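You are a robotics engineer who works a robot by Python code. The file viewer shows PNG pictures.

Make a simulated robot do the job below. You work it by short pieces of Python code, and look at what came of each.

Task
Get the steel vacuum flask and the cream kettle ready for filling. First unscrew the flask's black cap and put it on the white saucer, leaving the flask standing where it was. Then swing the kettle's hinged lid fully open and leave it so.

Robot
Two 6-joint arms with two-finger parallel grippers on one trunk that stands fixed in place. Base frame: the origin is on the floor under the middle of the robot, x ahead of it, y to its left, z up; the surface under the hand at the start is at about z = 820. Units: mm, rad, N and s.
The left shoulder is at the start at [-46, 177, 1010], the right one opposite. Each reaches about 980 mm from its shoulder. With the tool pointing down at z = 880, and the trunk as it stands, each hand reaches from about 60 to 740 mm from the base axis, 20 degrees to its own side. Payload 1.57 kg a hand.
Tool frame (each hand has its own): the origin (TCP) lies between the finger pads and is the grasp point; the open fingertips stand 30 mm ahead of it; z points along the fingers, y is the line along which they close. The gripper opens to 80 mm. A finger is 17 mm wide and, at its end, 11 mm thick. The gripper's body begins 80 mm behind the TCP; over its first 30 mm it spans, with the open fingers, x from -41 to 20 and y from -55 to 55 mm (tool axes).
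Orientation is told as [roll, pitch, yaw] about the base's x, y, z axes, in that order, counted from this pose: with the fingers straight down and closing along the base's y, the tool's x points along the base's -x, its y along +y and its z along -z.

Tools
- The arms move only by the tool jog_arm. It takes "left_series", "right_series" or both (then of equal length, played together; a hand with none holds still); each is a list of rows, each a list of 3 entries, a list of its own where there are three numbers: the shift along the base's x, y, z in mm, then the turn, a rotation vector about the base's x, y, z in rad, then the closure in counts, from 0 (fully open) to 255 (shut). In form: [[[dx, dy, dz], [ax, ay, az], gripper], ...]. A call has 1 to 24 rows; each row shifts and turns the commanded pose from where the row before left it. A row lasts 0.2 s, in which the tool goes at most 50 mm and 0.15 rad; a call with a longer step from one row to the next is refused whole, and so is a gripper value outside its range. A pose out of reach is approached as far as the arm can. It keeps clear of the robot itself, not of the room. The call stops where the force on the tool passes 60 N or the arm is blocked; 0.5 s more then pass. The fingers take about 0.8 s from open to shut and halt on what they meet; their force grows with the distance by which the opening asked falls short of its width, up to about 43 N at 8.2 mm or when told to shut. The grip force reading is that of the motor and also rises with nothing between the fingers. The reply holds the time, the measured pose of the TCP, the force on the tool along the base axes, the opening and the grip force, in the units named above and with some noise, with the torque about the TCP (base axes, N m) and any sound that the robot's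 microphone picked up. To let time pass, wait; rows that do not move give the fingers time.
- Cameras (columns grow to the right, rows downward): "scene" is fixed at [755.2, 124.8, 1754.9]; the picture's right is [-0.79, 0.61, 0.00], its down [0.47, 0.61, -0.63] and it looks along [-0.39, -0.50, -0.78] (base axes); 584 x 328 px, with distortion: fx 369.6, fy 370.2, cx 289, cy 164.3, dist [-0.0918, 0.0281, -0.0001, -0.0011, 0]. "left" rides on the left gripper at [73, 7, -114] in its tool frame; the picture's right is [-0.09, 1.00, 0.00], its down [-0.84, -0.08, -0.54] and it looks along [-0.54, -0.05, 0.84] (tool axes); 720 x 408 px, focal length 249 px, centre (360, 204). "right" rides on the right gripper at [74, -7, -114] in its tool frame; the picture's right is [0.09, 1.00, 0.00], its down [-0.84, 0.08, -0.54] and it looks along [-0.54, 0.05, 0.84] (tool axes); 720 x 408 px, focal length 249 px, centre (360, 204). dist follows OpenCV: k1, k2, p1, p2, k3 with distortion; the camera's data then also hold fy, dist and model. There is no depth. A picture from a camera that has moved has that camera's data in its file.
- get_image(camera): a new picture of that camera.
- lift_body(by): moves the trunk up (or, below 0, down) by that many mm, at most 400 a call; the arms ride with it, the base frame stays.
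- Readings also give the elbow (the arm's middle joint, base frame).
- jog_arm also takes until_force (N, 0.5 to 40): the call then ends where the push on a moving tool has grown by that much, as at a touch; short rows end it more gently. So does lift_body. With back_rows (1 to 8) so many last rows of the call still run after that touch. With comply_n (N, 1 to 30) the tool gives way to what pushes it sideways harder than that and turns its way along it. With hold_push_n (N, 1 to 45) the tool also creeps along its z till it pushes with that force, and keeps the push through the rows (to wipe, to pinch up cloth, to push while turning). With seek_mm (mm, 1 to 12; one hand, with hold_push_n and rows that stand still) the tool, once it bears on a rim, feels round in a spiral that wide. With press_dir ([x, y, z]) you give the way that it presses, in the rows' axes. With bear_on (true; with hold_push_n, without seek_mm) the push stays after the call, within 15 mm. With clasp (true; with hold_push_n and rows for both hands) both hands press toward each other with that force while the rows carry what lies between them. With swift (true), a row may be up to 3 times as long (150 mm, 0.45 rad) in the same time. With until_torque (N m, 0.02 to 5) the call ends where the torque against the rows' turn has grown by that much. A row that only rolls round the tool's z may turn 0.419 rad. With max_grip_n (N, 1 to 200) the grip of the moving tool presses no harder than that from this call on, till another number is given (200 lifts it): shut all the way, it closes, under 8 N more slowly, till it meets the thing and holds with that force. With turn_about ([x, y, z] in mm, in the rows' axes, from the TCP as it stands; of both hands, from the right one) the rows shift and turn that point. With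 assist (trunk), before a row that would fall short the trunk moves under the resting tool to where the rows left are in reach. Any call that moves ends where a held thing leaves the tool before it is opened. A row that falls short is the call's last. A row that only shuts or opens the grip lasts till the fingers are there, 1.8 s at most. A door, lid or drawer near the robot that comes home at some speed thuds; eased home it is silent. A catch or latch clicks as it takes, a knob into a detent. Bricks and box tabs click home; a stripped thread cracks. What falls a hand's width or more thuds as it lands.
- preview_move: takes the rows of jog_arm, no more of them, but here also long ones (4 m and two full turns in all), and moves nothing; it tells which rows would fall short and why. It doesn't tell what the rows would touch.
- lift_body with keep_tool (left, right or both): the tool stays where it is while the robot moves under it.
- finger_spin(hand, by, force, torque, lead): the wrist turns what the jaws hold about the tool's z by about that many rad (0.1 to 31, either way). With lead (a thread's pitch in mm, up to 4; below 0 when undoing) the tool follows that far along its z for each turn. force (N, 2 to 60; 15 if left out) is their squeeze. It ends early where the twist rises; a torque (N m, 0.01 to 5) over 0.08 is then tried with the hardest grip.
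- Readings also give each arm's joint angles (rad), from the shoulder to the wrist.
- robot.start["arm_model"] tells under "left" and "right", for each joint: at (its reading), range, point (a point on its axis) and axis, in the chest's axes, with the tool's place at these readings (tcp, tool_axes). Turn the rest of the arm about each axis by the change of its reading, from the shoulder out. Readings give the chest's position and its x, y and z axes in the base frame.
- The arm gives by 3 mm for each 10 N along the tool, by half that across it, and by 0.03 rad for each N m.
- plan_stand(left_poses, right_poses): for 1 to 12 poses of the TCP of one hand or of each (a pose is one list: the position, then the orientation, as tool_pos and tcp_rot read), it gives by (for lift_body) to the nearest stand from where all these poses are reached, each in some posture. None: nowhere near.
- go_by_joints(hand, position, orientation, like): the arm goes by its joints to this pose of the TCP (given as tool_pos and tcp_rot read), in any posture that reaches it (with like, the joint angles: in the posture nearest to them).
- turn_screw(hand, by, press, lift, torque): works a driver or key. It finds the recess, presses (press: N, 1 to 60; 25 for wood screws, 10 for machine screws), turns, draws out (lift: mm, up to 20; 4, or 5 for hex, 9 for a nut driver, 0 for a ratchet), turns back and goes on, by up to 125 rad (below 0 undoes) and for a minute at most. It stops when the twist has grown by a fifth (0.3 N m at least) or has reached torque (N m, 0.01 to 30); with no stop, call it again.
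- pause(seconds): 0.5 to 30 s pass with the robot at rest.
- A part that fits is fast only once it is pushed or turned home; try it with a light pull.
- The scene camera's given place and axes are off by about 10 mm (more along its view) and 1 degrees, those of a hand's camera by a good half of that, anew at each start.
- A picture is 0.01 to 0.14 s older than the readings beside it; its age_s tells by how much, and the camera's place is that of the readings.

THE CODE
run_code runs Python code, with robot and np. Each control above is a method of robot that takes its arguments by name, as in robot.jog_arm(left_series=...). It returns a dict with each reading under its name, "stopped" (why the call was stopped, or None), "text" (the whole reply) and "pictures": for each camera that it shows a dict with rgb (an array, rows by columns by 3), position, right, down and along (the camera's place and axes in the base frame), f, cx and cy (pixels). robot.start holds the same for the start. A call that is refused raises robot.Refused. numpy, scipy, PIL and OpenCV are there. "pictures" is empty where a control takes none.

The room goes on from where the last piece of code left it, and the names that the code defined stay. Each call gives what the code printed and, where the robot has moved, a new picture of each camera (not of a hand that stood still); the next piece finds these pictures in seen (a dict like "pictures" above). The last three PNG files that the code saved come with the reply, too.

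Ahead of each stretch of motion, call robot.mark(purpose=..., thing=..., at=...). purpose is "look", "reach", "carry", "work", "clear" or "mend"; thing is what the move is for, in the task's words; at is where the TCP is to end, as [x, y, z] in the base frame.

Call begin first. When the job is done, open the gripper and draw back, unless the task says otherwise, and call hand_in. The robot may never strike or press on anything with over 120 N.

Request:
begin()

```text
The code runs in /workdir/runs/start0.
clock: 0.0
left_tool_pos: [410.8, -46.0, 1292.0]
left_tcp_rot: [0.0, 0.0, -0.001]
left_ft_force: [0.4, 0.3, 0.5]
left_moment: [-0.01, 0.04, -0.03]
left_finger_gap: 80.0
left_gripper_force: 0.0
left_joint angles: [-0.518, 0.45, 0.0, 0.684, -0.063, 1.461, 0.52]
left_elbow: [119.9, 103.6, 1300.7]
right_tool_pos: [351.2, -436.4, 1313.5]
right_tcp_rot: [-0.002, 0.001, -0.002]
right_ft_force: [-0.2, 0.2, 0.0]
right_moment: [0.01, -0.01, 0.0]
right_finger_gap: 79.9
right_gripper_force: 0.0
right_joint angles: [0.665, 0.358, 0.0, 0.675, 0.077, 1.47, -0.667]
right_elbow: [89.4, -250.6, 1317.4]
trunk travel left (down, up): [-291.0, 37.0]
chest position: [-74.9, -0.7, 1013.2]
chest axes: [[0.9921, -0.0002, -0.1253], [0.0002, 1.0, 0.0], [0.1253, 0.0, 0.9921]]
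at 0 s; pictures: scene, right, left
```

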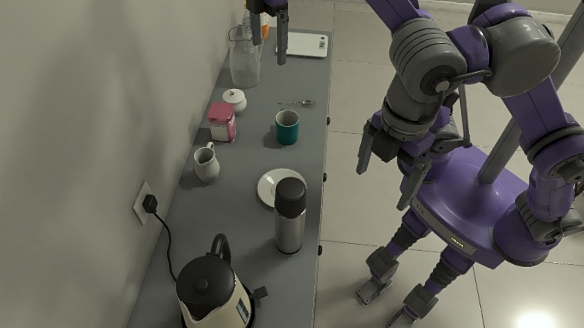

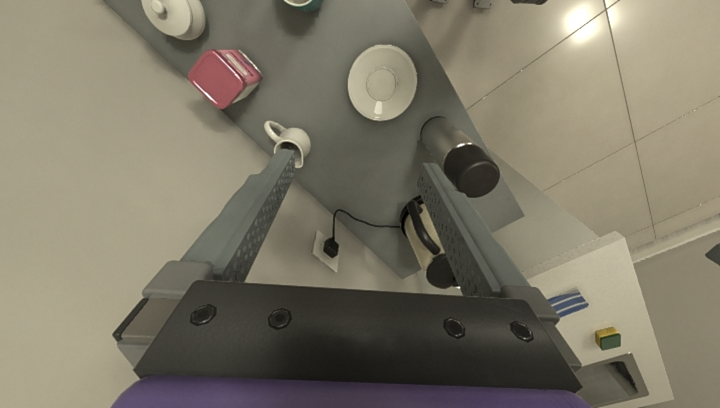

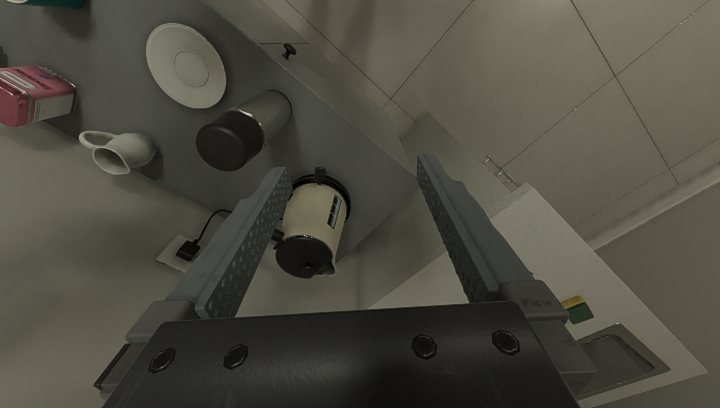

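```python
import cv2, json
from PIL import Image
s=robot.start
print(s.keys())
for k,p in s['pictures'].items():
    print(k,{a:b for a,b in p.items() if a!='rgb'},p['rgb'].shape)
print(s['arm_model'])
def up(p,name,box=None,k=3):
    im=p['rgb'] if isinstance(p,dict) else p
    if box: im=im[box[1]:box[3],box[0]:box[2]]
    im=cv2.resize(np.ascontiguousarray(im),None,fx=k,fy=k,interpolation=cv2.INTER_CUBIC)
    Image.fromarray(im).save(name)
P0=s['pictures']
up(P0['scene'],'a.png',(130,130,360,328),5)
up(P0['left'],'b.png',(120,0,440,300),4)
up(P0['right'],'c.png',(320,20,560,300),4)
```

```text
dict_keys(['stopped', 'text', 'clock', 'left_tool_pos', 'left_tcp_rot', 'left_ft_force', 'left_moment', 'left_finger_gap', 'left_gripper_force', 'left_joint angles', 'left_elbow', 'right_tool_pos', 'right_tcp_rot', 'right_ft_force', 'right_moment', 'right_finger_gap', 'right_gripper_force', 'right_joint angles', 'right_elbow', 'trunk travel left (down, up)', 'chest position', 'chest axes', 'pictures', 'arm_model'])
scene {'position': array([ 755.2,  124.8, 1754.9]), 'right': array([-0.7911,  0.6117,  0.    ]), 'down': array([ 0.4743,  0.6134, -0.6315]), 'along': array([-0.3863, -0.4996, -0.7753]), 'f': 369.6, 'cx': 289.0, 'cy': 164.3, 'fy': 370.2, 'dist': array([-0.0918,  0.0281, -0.0001, -0.0011,  0.    ]), 'model': 'radial', 'age_s': 0.087} (328, 584, 3)
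right {'position': array([ 278.5, -441.3, 1426.3]), 'right': array([-0.0902,  0.9959, -0.0033]), 'down': array([0.8368, 0.0776, 0.5419]), 'along': array([ 0.54  ,  0.0462, -0.8404]), 'f': 249.3, 'cx': 360.0, 'cy': 204.0, 'age_s': 0.043} (408, 720, 3)
left {'position': array([ 338.2,  -39.9, 1404.4]), 'right': array([ 9.160e-02,  9.958e-01, -8.000e-04]), 'down': array([ 0.8371, -0.0767,  0.5417]), 'along': array([ 0.5394, -0.0502, -0.8406]), 'f': 249.3, 'cx': 360.0, 'cy': 204.0, 'age_s': 0.05} (408, 720, 3)
{'left': {'at': [-0.51784, 0.45012, 0.0, 0.68452, -0.06248, 1.46171, 0.52098], 'range': [[-2.25147, 2.25147], [-0.90757, 1.46608], [0.0, 0.0], [0.48869, 2.9147], [-2.86234, 2.86234], [-2.00713, 2.00713], [-3.00197, 3.00197]], 'point': [[30.0, 176.6, -161.9], [30.0, 176.6, 0.0], [68.9, 154.4, 92.7], [159.8, 102.7, 309.0], [333.8, 3.5, 554.4], [420.7, -46.0, 554.4], [428.9, -46.0, 489.9]], 'axis': [[0.0, 0.0, 1.0], [0.0, 0.0, 0.0], [0.0, 0.0, 0.0], [0.0, 0.0, 0.0], [-0.8689, 0.4949, 0.0], [0.494, 0.8672, 0.0624], [-0.1253, 0.0, 0.9921]], 'slides': [False, False, False, False, False, False, False], 'tcp': [448.3, -46.0, 336.2], 'tool_axes': [[-0.9921, 0.0002, -0.1253], [0.0002, 1.0, 0.0], [0.1253, 0.0, -0.9921]]}, 'right': {'at': [0.6648, 0.35727, 0.0, 0.67474, 0.07627, 1.47027, -0.66724], 'range': [[-2.25147, 2.25147], [-0.90757, 1.46608], [0.0, 0.0], [0.48869, 2.9147], [-2.86234, 2.86234], [-2.00713, 2.00713], [-3.00197, 3.00197]], 'point': [[30.0, -176.6, -161.9], [30.0, -176.6, 0.0], [58.3, -198.8, 96.5], [124.5, -250.6, 321.5], [280.2, -372.7, 568.9], [358.9, -434.4, 568.9], [367.1, -434.5, 504.4]], 'axis': [[0.0, 0.0, -1.0], [0.0, 0.0, 0.0], [0.0, 0.0, 0.0], [0.0, 0.0, 0.0], [0.7871, -0.6169, 0.0], [0.6151, 0.7848, 0.0761], [0.1257, -0.0023, -0.9921]], 'slides': [False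, False, False, False, False, False, False], 'tcp': [386.6, -434.9, 350.7], 'tool_axes': [[-0.9921, 0.0013, -0.1257], [0.0016, 1.0, -0.0021], [0.1257, -0.0023, -0.9921]]}}
at 0 s; pictures: a.png, b.png, c.png
```

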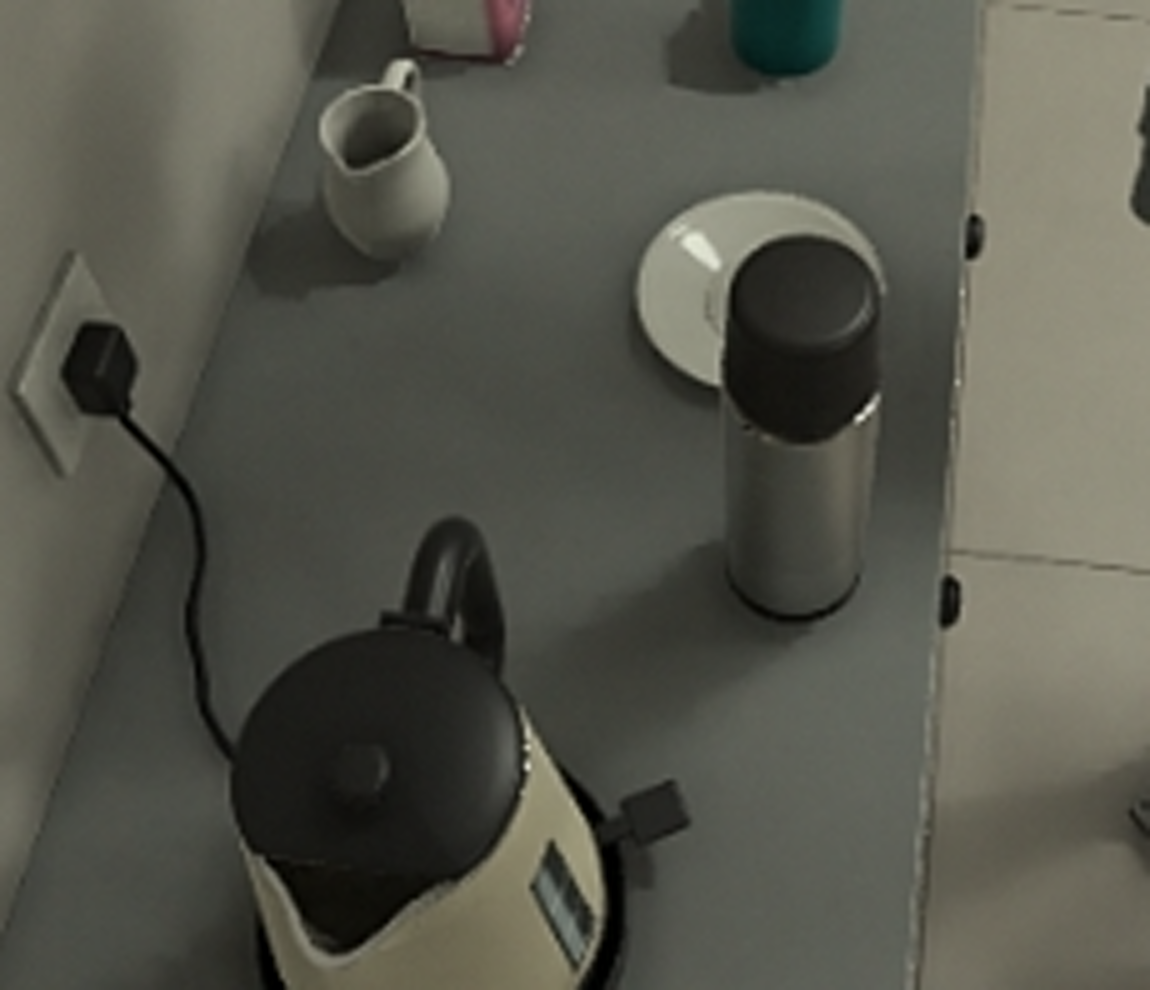

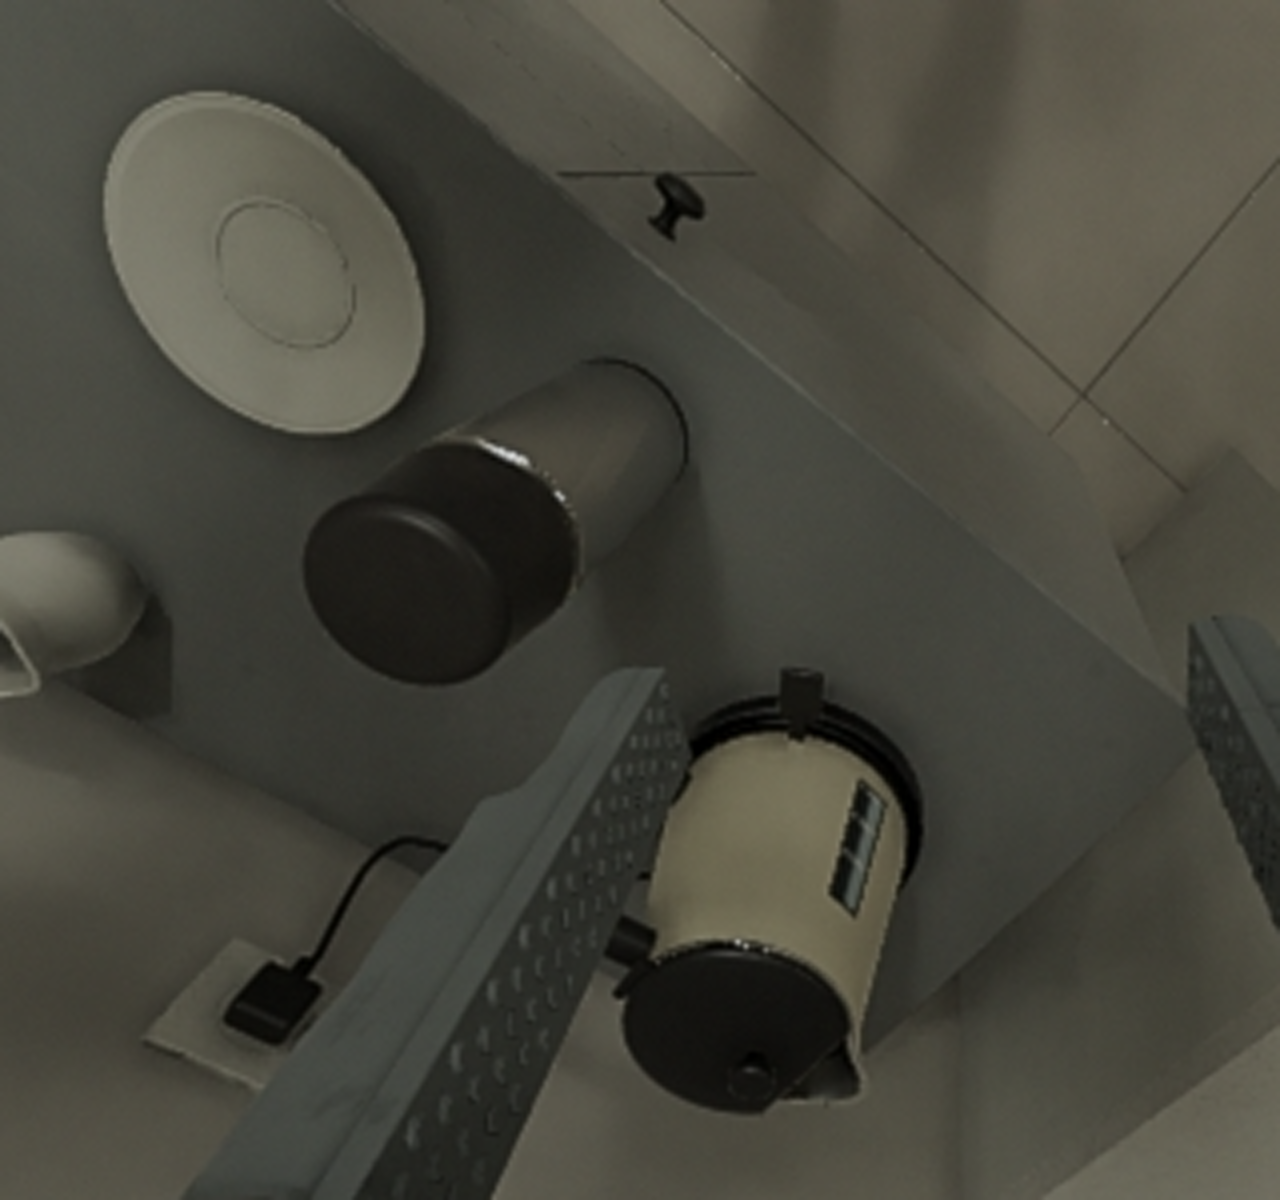

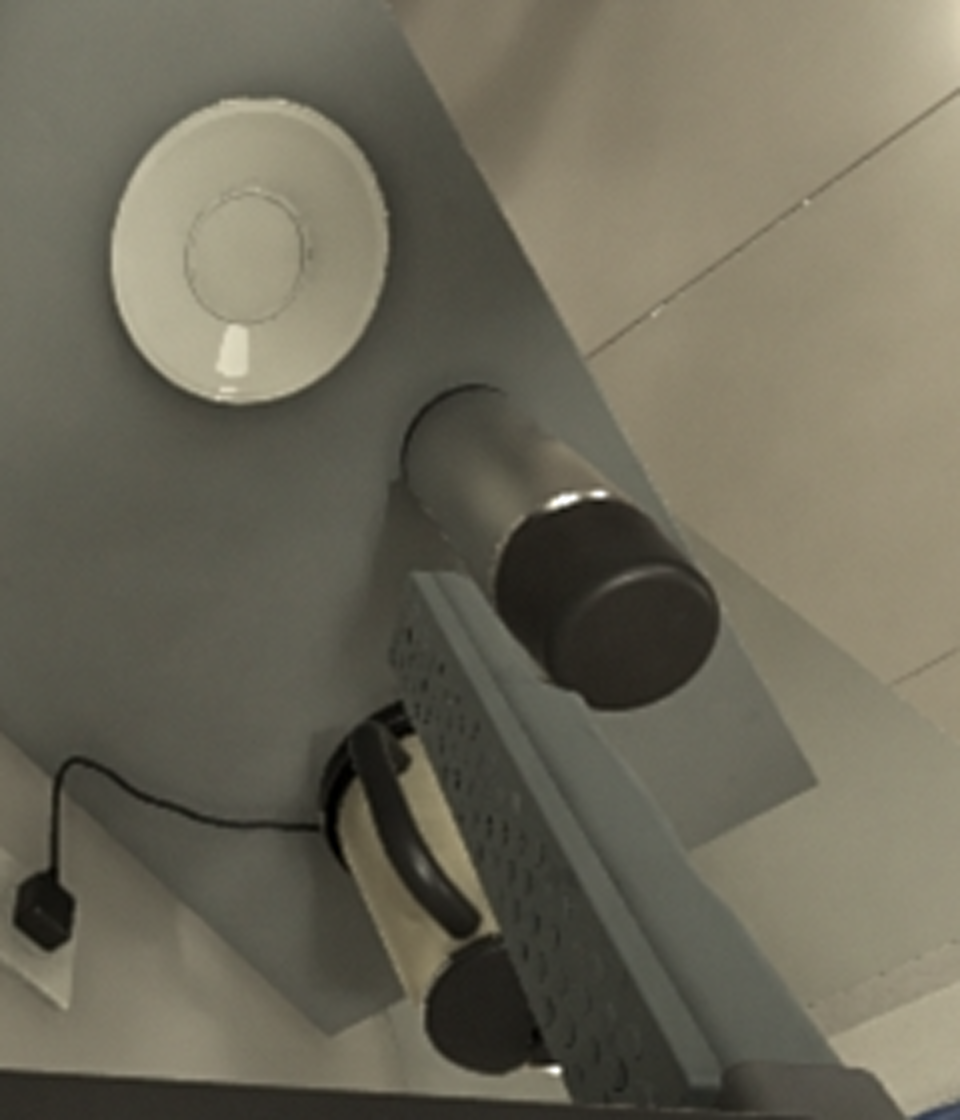

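```python
from scipy.spatial.transform import Rotation as Rot
from scipy.optimize import least_squares
np.set_printoptions(precision=3,suppress=True,linewidth=150)
def ray(p,u,v):
    if 'dist' in p:
        K=np.array([[p['f'],0,p['cx']],[0,p['fy'],p['cy']],[0,0,1.]])
        x,y=cv2.undistortPoints(np.array([[[u,v]]],float),K,np.array(p['dist']))[0,0]
    else: x,y=(u-p['cx'])/p['f'],(v-p['cy'])/p['f']
    d=x*np.array(p['right'])+y*np.array(p['down'])+np.array(p['along'])
    return np.array(p['position'],float),d/np.linalg.norm(d)
def proj(p,X):
    X=np.atleast_2d(X)-p['position']
    x,y,z=X@p['right'],X@p['down'],X@p['along']
    x=x/z;y=y/z
    if 'dist' in p:
        k1,k2,p1,p2,k3=p['dist'];r2=x*x+y*y;k=1+k1*r2+k2*r2*r2+k3*r2**3
        x,y=x*k+2*p1*x*y+p2*(r2+2*x*x),y*k+p1*(r2+2*y*y)+2*p2*x*y
    return np.c_[p['cx']+p['f']*x,p['cy']+p.get('fy',p['f'])*y]
def atz(p,u,v,z):
    o,d=ray(p,u,v);return o+d*(z-o[2])/d[2]
def tri(*obs):
    A=np.zeros((3,3));b=np.zeros(3);rs=[ray(*o) for o in obs]
    for o,d in rs:
        M=np.eye(3)-np.outer(d,d);A+=M;b+=M@o
    X=np.linalg.solve(A,b)
    return X,[round(float(np.linalg.norm(np.cross(X-o,d))),1) for o,d in rs]
S,L,R=P0['scene'],P0['left'],P0['right']
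sa=lambda x,y:(S,130+(x+.5)/5-.5,130+(y+.5)/5-.5)
lb=lambda x,y:(L,120+(x+.5)/4-.5,(y+.5)/4-.5)
rc=lambda x,y:(R,320+(x+.5)/4-.5,20+(y+.5)/4-.5)
print('saucer c',tri(lb(286,273),rc(246,257)))
print('saucer rim',tri(lb(265,263),rc(250,250),sa(760,290)))
print('cap top',tri(lb(407,590),rc(634,636),sa(803,290)))
print('knob',tri(lb(752,1078),sa(358,768)))
print('lid',tri(lb(735,1028),sa(378,765)))
print('plug',tri(lb(272,1003),sa(98,368),rc(43,912)))
print('corner',tri(lb(1190,712),rc(817,783)))
print('hinge',tri(lb(632,985),sa(415,622),rc(478,945)))
print('switch',tri(lb(802,690),sa(655,812)))
for z in (820,):
  print('flask base',atz(*sa(793,570),z),atz(*lb(625,425),z),atz(*rc(465,448),z))
  print('edge',atz(*sa(975,100),z),atz(*sa(920,900),z),atz(*lb(340,0),z),atz(*lb(900,475),z),atz(*rc(385,0),z),atz(*rc(585,355),z))
  print('wall',atz(*sa(335,10),z),atz(*sa(0,940),z),atz(*lb(180,745),z),atz(*rc(0,735),z),atz(*rc(330,1035),z))
```

```text
saucer c (array([ 348.962, -390.131,  821.976]), [0.4, 0.4])
saucer rim (array([ 352.029, -399.965,  825.892]), [9.3, 13.0, 20.8])
cap top (array([ 445.872, -247.865, 1072.112]), [6.5, 9.1, 14.4])
knob (array([ 724.903, -192.443, 1041.8  ]), [7.0, 7.0])
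lid (array([ 716.391, -203.908, 1011.941]), [5.4, 5.4])
plug (array([ 717.413, -487.242,  966.272]), [3.8, 13.1, 11.3])
corner (array([655.478,  81.257, 817.466]), [8.0, 8.0])
hinge (array([ 665.797, -239.022, 1026.108]), [1.2, 11.6, 11.1])
switch (array([ 605.579, -175.622,  828.246]), [9.2, 9.2])
flask base [ 465.246 -253.759  820.   ] [ 437.494 -237.394  820.   ] [ 442.175 -242.923  820.   ]
edge [ 155.205 -454.673  820.   ] [526.69  -69.937 820.   ] [ 245.392 -316.562  820.   ] [478.373 -88.441 820.   ] [ 230.125 -337.793  820.   ] [ 382.886 -187.506  820.   ]
wall [ 456.78  -795.369  820.   ] [ 905.103 -330.995  820.   ] [ 608.519 -588.193  820.   ] [ 676.714 -524.389  820.   ] [ 969.696 -229.202  820.   ]
at 0 s; pictures: none, as the robot has not moved
```

```python
def avg(cam,n=6):
    ps=[robot.get_image(camera=cam)['pictures'][cam] for _ in range(n)]
    p=dict(ps[-1]);p['rgb']=np.mean([q['rgb'].astype(float) for q in ps],0).round().astype(np.uint8)
    for k in('position','right','down','along'):p[k]=np.mean([q[k] for q in ps],0)
    return p
S0,L0,R0=avg('scene'),avg('left'),avg('right')
def show(p,name,box=None,k=3,gam=0.7,pts=None,curves=None,grid=0):
    im=p['rgb'];h,w=im.shape[:2]
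    box=box or (0,0,w,h)
    im=im[box[1]:box[3],box[0]:box[2]]
    im=(255*(im/255.)**gam).astype(np.uint8)
    im=cv2.resize(np.ascontiguousarray(im),None,fx=k,fy=k,interpolation=cv2.INTER_CUBIC)
    T=lambda X:((proj(p,X)-box[:2]+.5)*k-.5)
    if grid:
        for u in range(-(-box[0]//grid)*grid,box[2],grid):
            x=int((u-box[0]+.5)*k);cv2.line(im,(x,0),(x,8),(255,255,0),1);cv2.putText(im,str(u),(x-12,20),0,.4,(255,255,0),1)
        for v in range(-(-box[1]//grid)*grid,box[3],grid):
            y=int((v-box[1]+.5)*k);cv2.line(im,(0,y),(8,y),(255,255,0),1);cv2.putText(im,str(v),(10,y+4),0,.4,(255,255,0),1)
    if pts is not None:
        for q in T(np.array(pts)):cv2.circle(im,tuple(int(round(a)) for a in q),3,(255,0,0),-1)
    for c in curves or []:
        for q in T(np.array(c)):
            if np.all(np.abs(q)<1e4): cv2.circle(im,tuple(int(round(a)) for a in q),1,(0,255,0),-1)
    Image.fromarray(im).save(name)
def circ(c,r,n=72):
    t=np.linspace(0,2*np.pi,n,endpoint=False);return np.array(c)+r*np.c_[np.cos(t),np.sin(t),0*t]
cp=np.array(s['chest position']);ca=np.array(s['chest axes'])
pts=[cp+np.array(q)@ca for h in('left','right') for q in s['arm_model'][h]['point']+[s['arm_model'][h]['tcp']]]
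print(np.array(pts))
show(S0,'a.png',k=3,pts=pts)
show(L0,'b.png',k=2,grid=50)
show(R0,'c.png',k=2,grid=50)
```

```text
[[ -65.388  175.894  848.82 ]
 [ -45.102  175.894 1009.441]
 [   5.102  153.686 1096.534]
 [ 122.376  101.968 1299.736]
 [ 325.73     2.733 1521.395]
 [ 411.934  -46.784 1510.507]
 [ 411.987  -46.786 1445.489]
 [ 411.975  -46.79  1290.572]
 [ -65.458 -177.306  848.82 ]
 [ -45.172 -177.306 1009.441]
 [  -5.009 -199.512 1101.633]
 [  88.85  -251.325 1316.56 ]
 [ 274.295 -373.456 1542.497]
 [ 352.361 -435.172 1532.636]
 [ 352.414 -435.273 1467.618]
 [ 352.502 -435.677 1312.688]]
at 0 s; pictures: a.png, b.png, c.png
```

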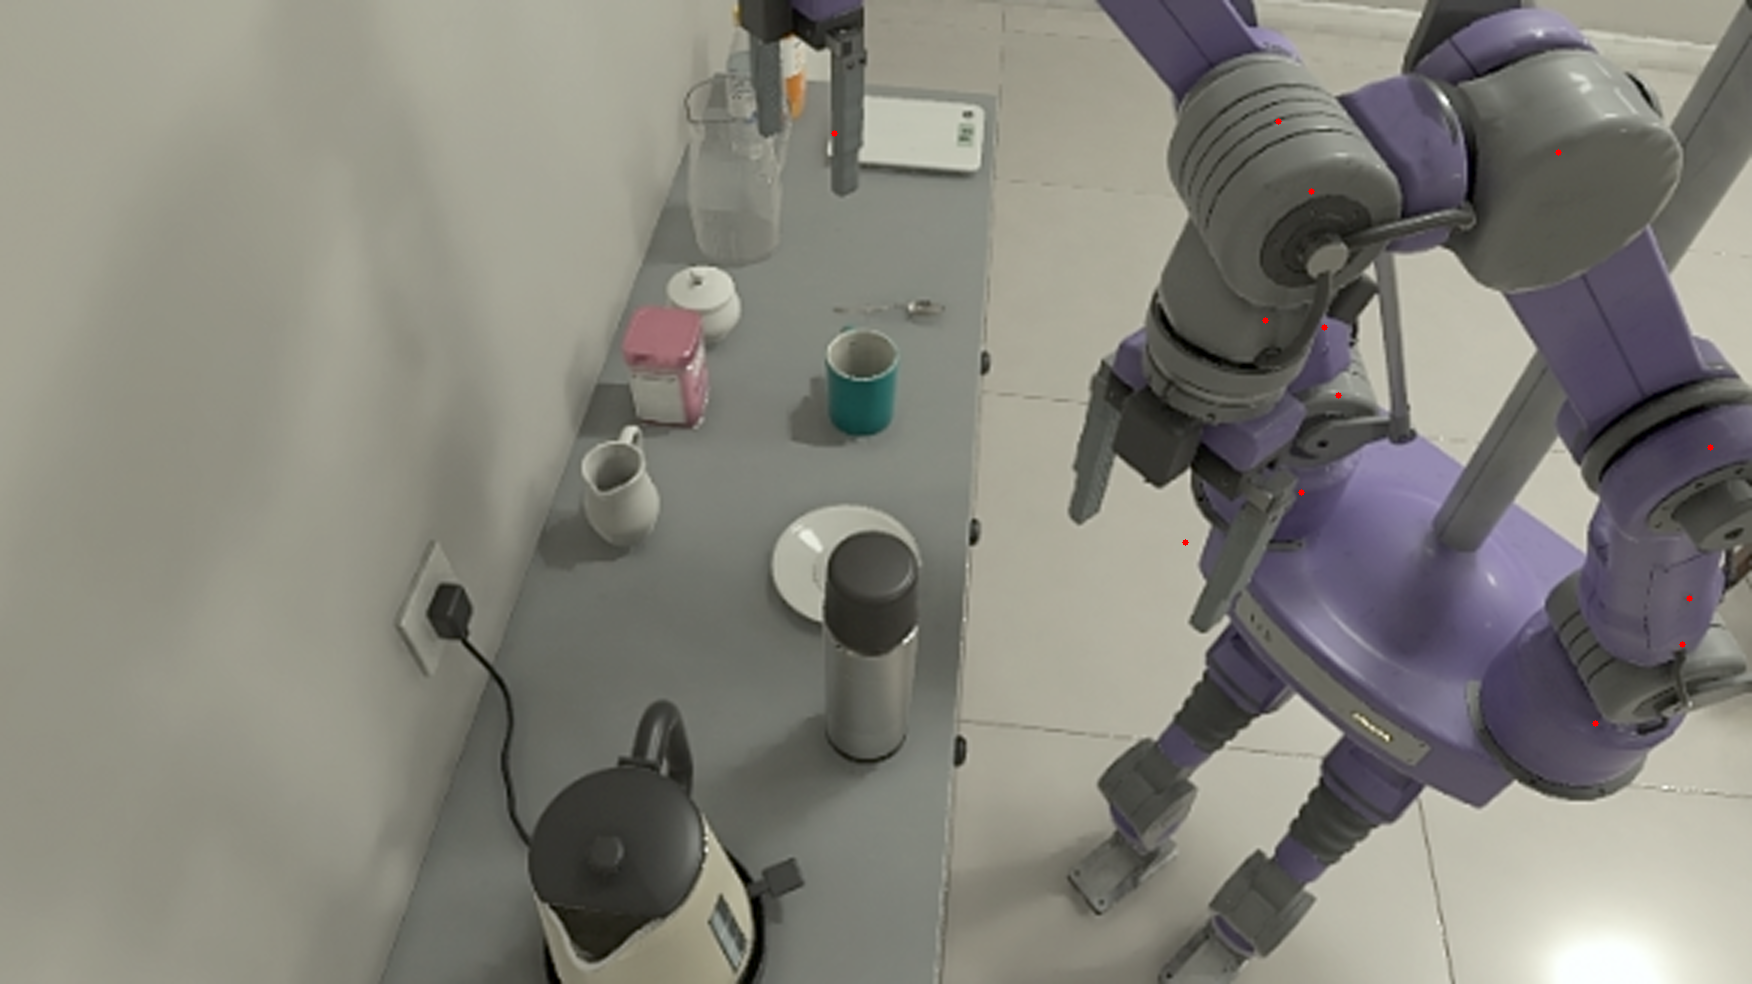

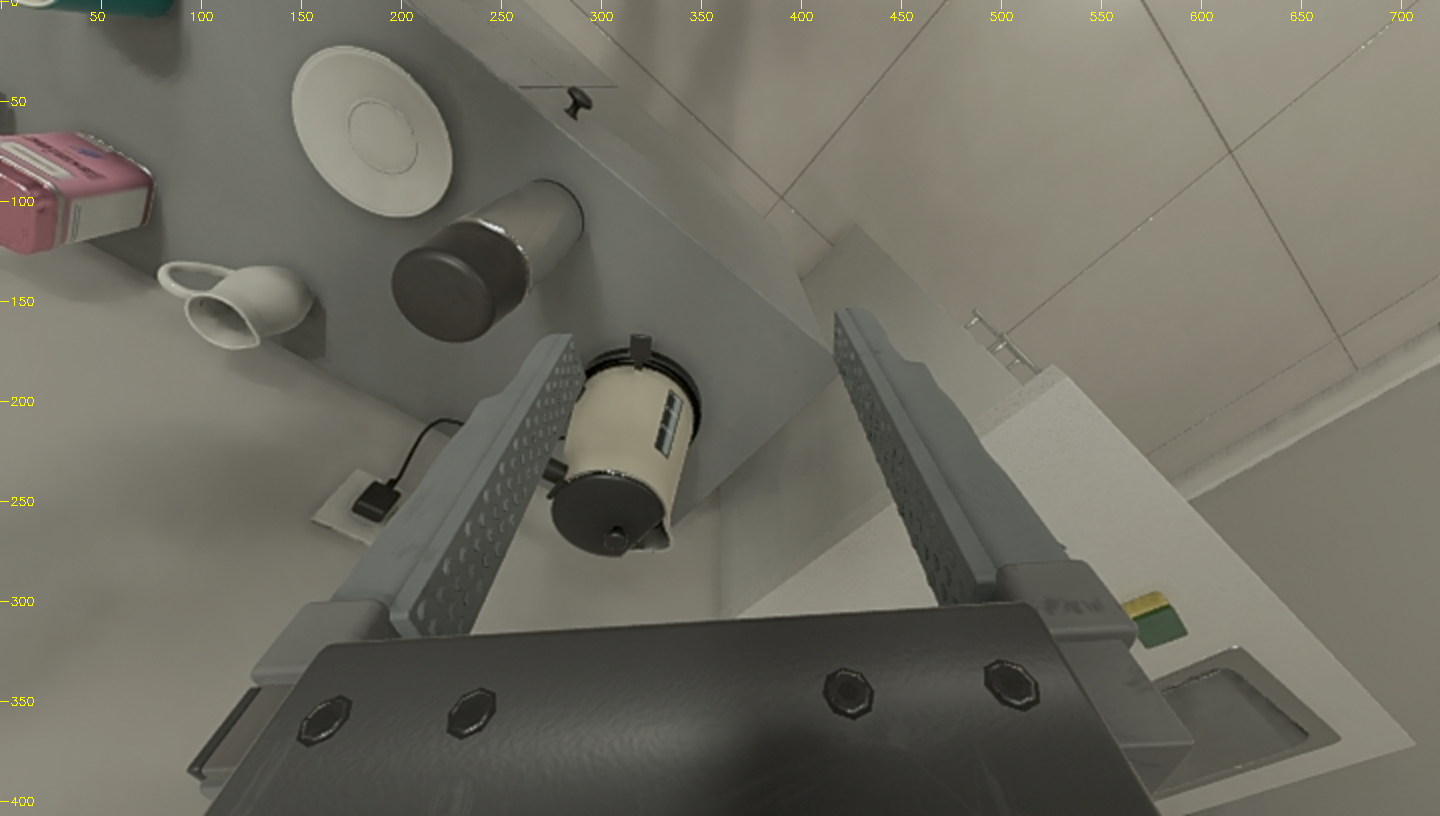

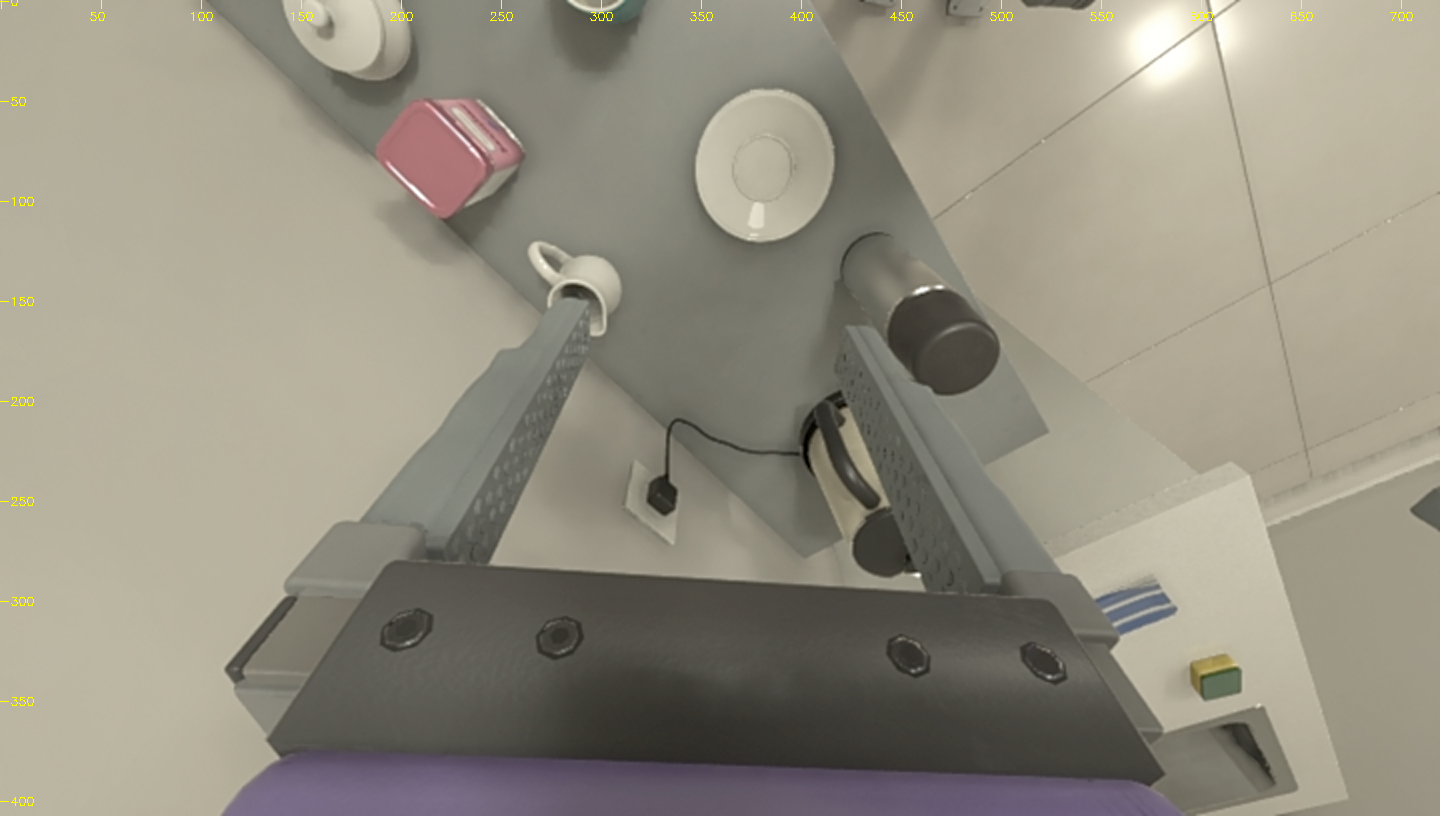

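```python
show(S0,'a.png',(120,150,340,328),k=7,grid=10)
show(L0,'b.png',(140,10,360,290),k=6,grid=10)
show(R0,'c.png',(300,30,530,295),k=6,grid=10)
```

```text
at 0 s; pictures: a.png, b.png, c.png
```

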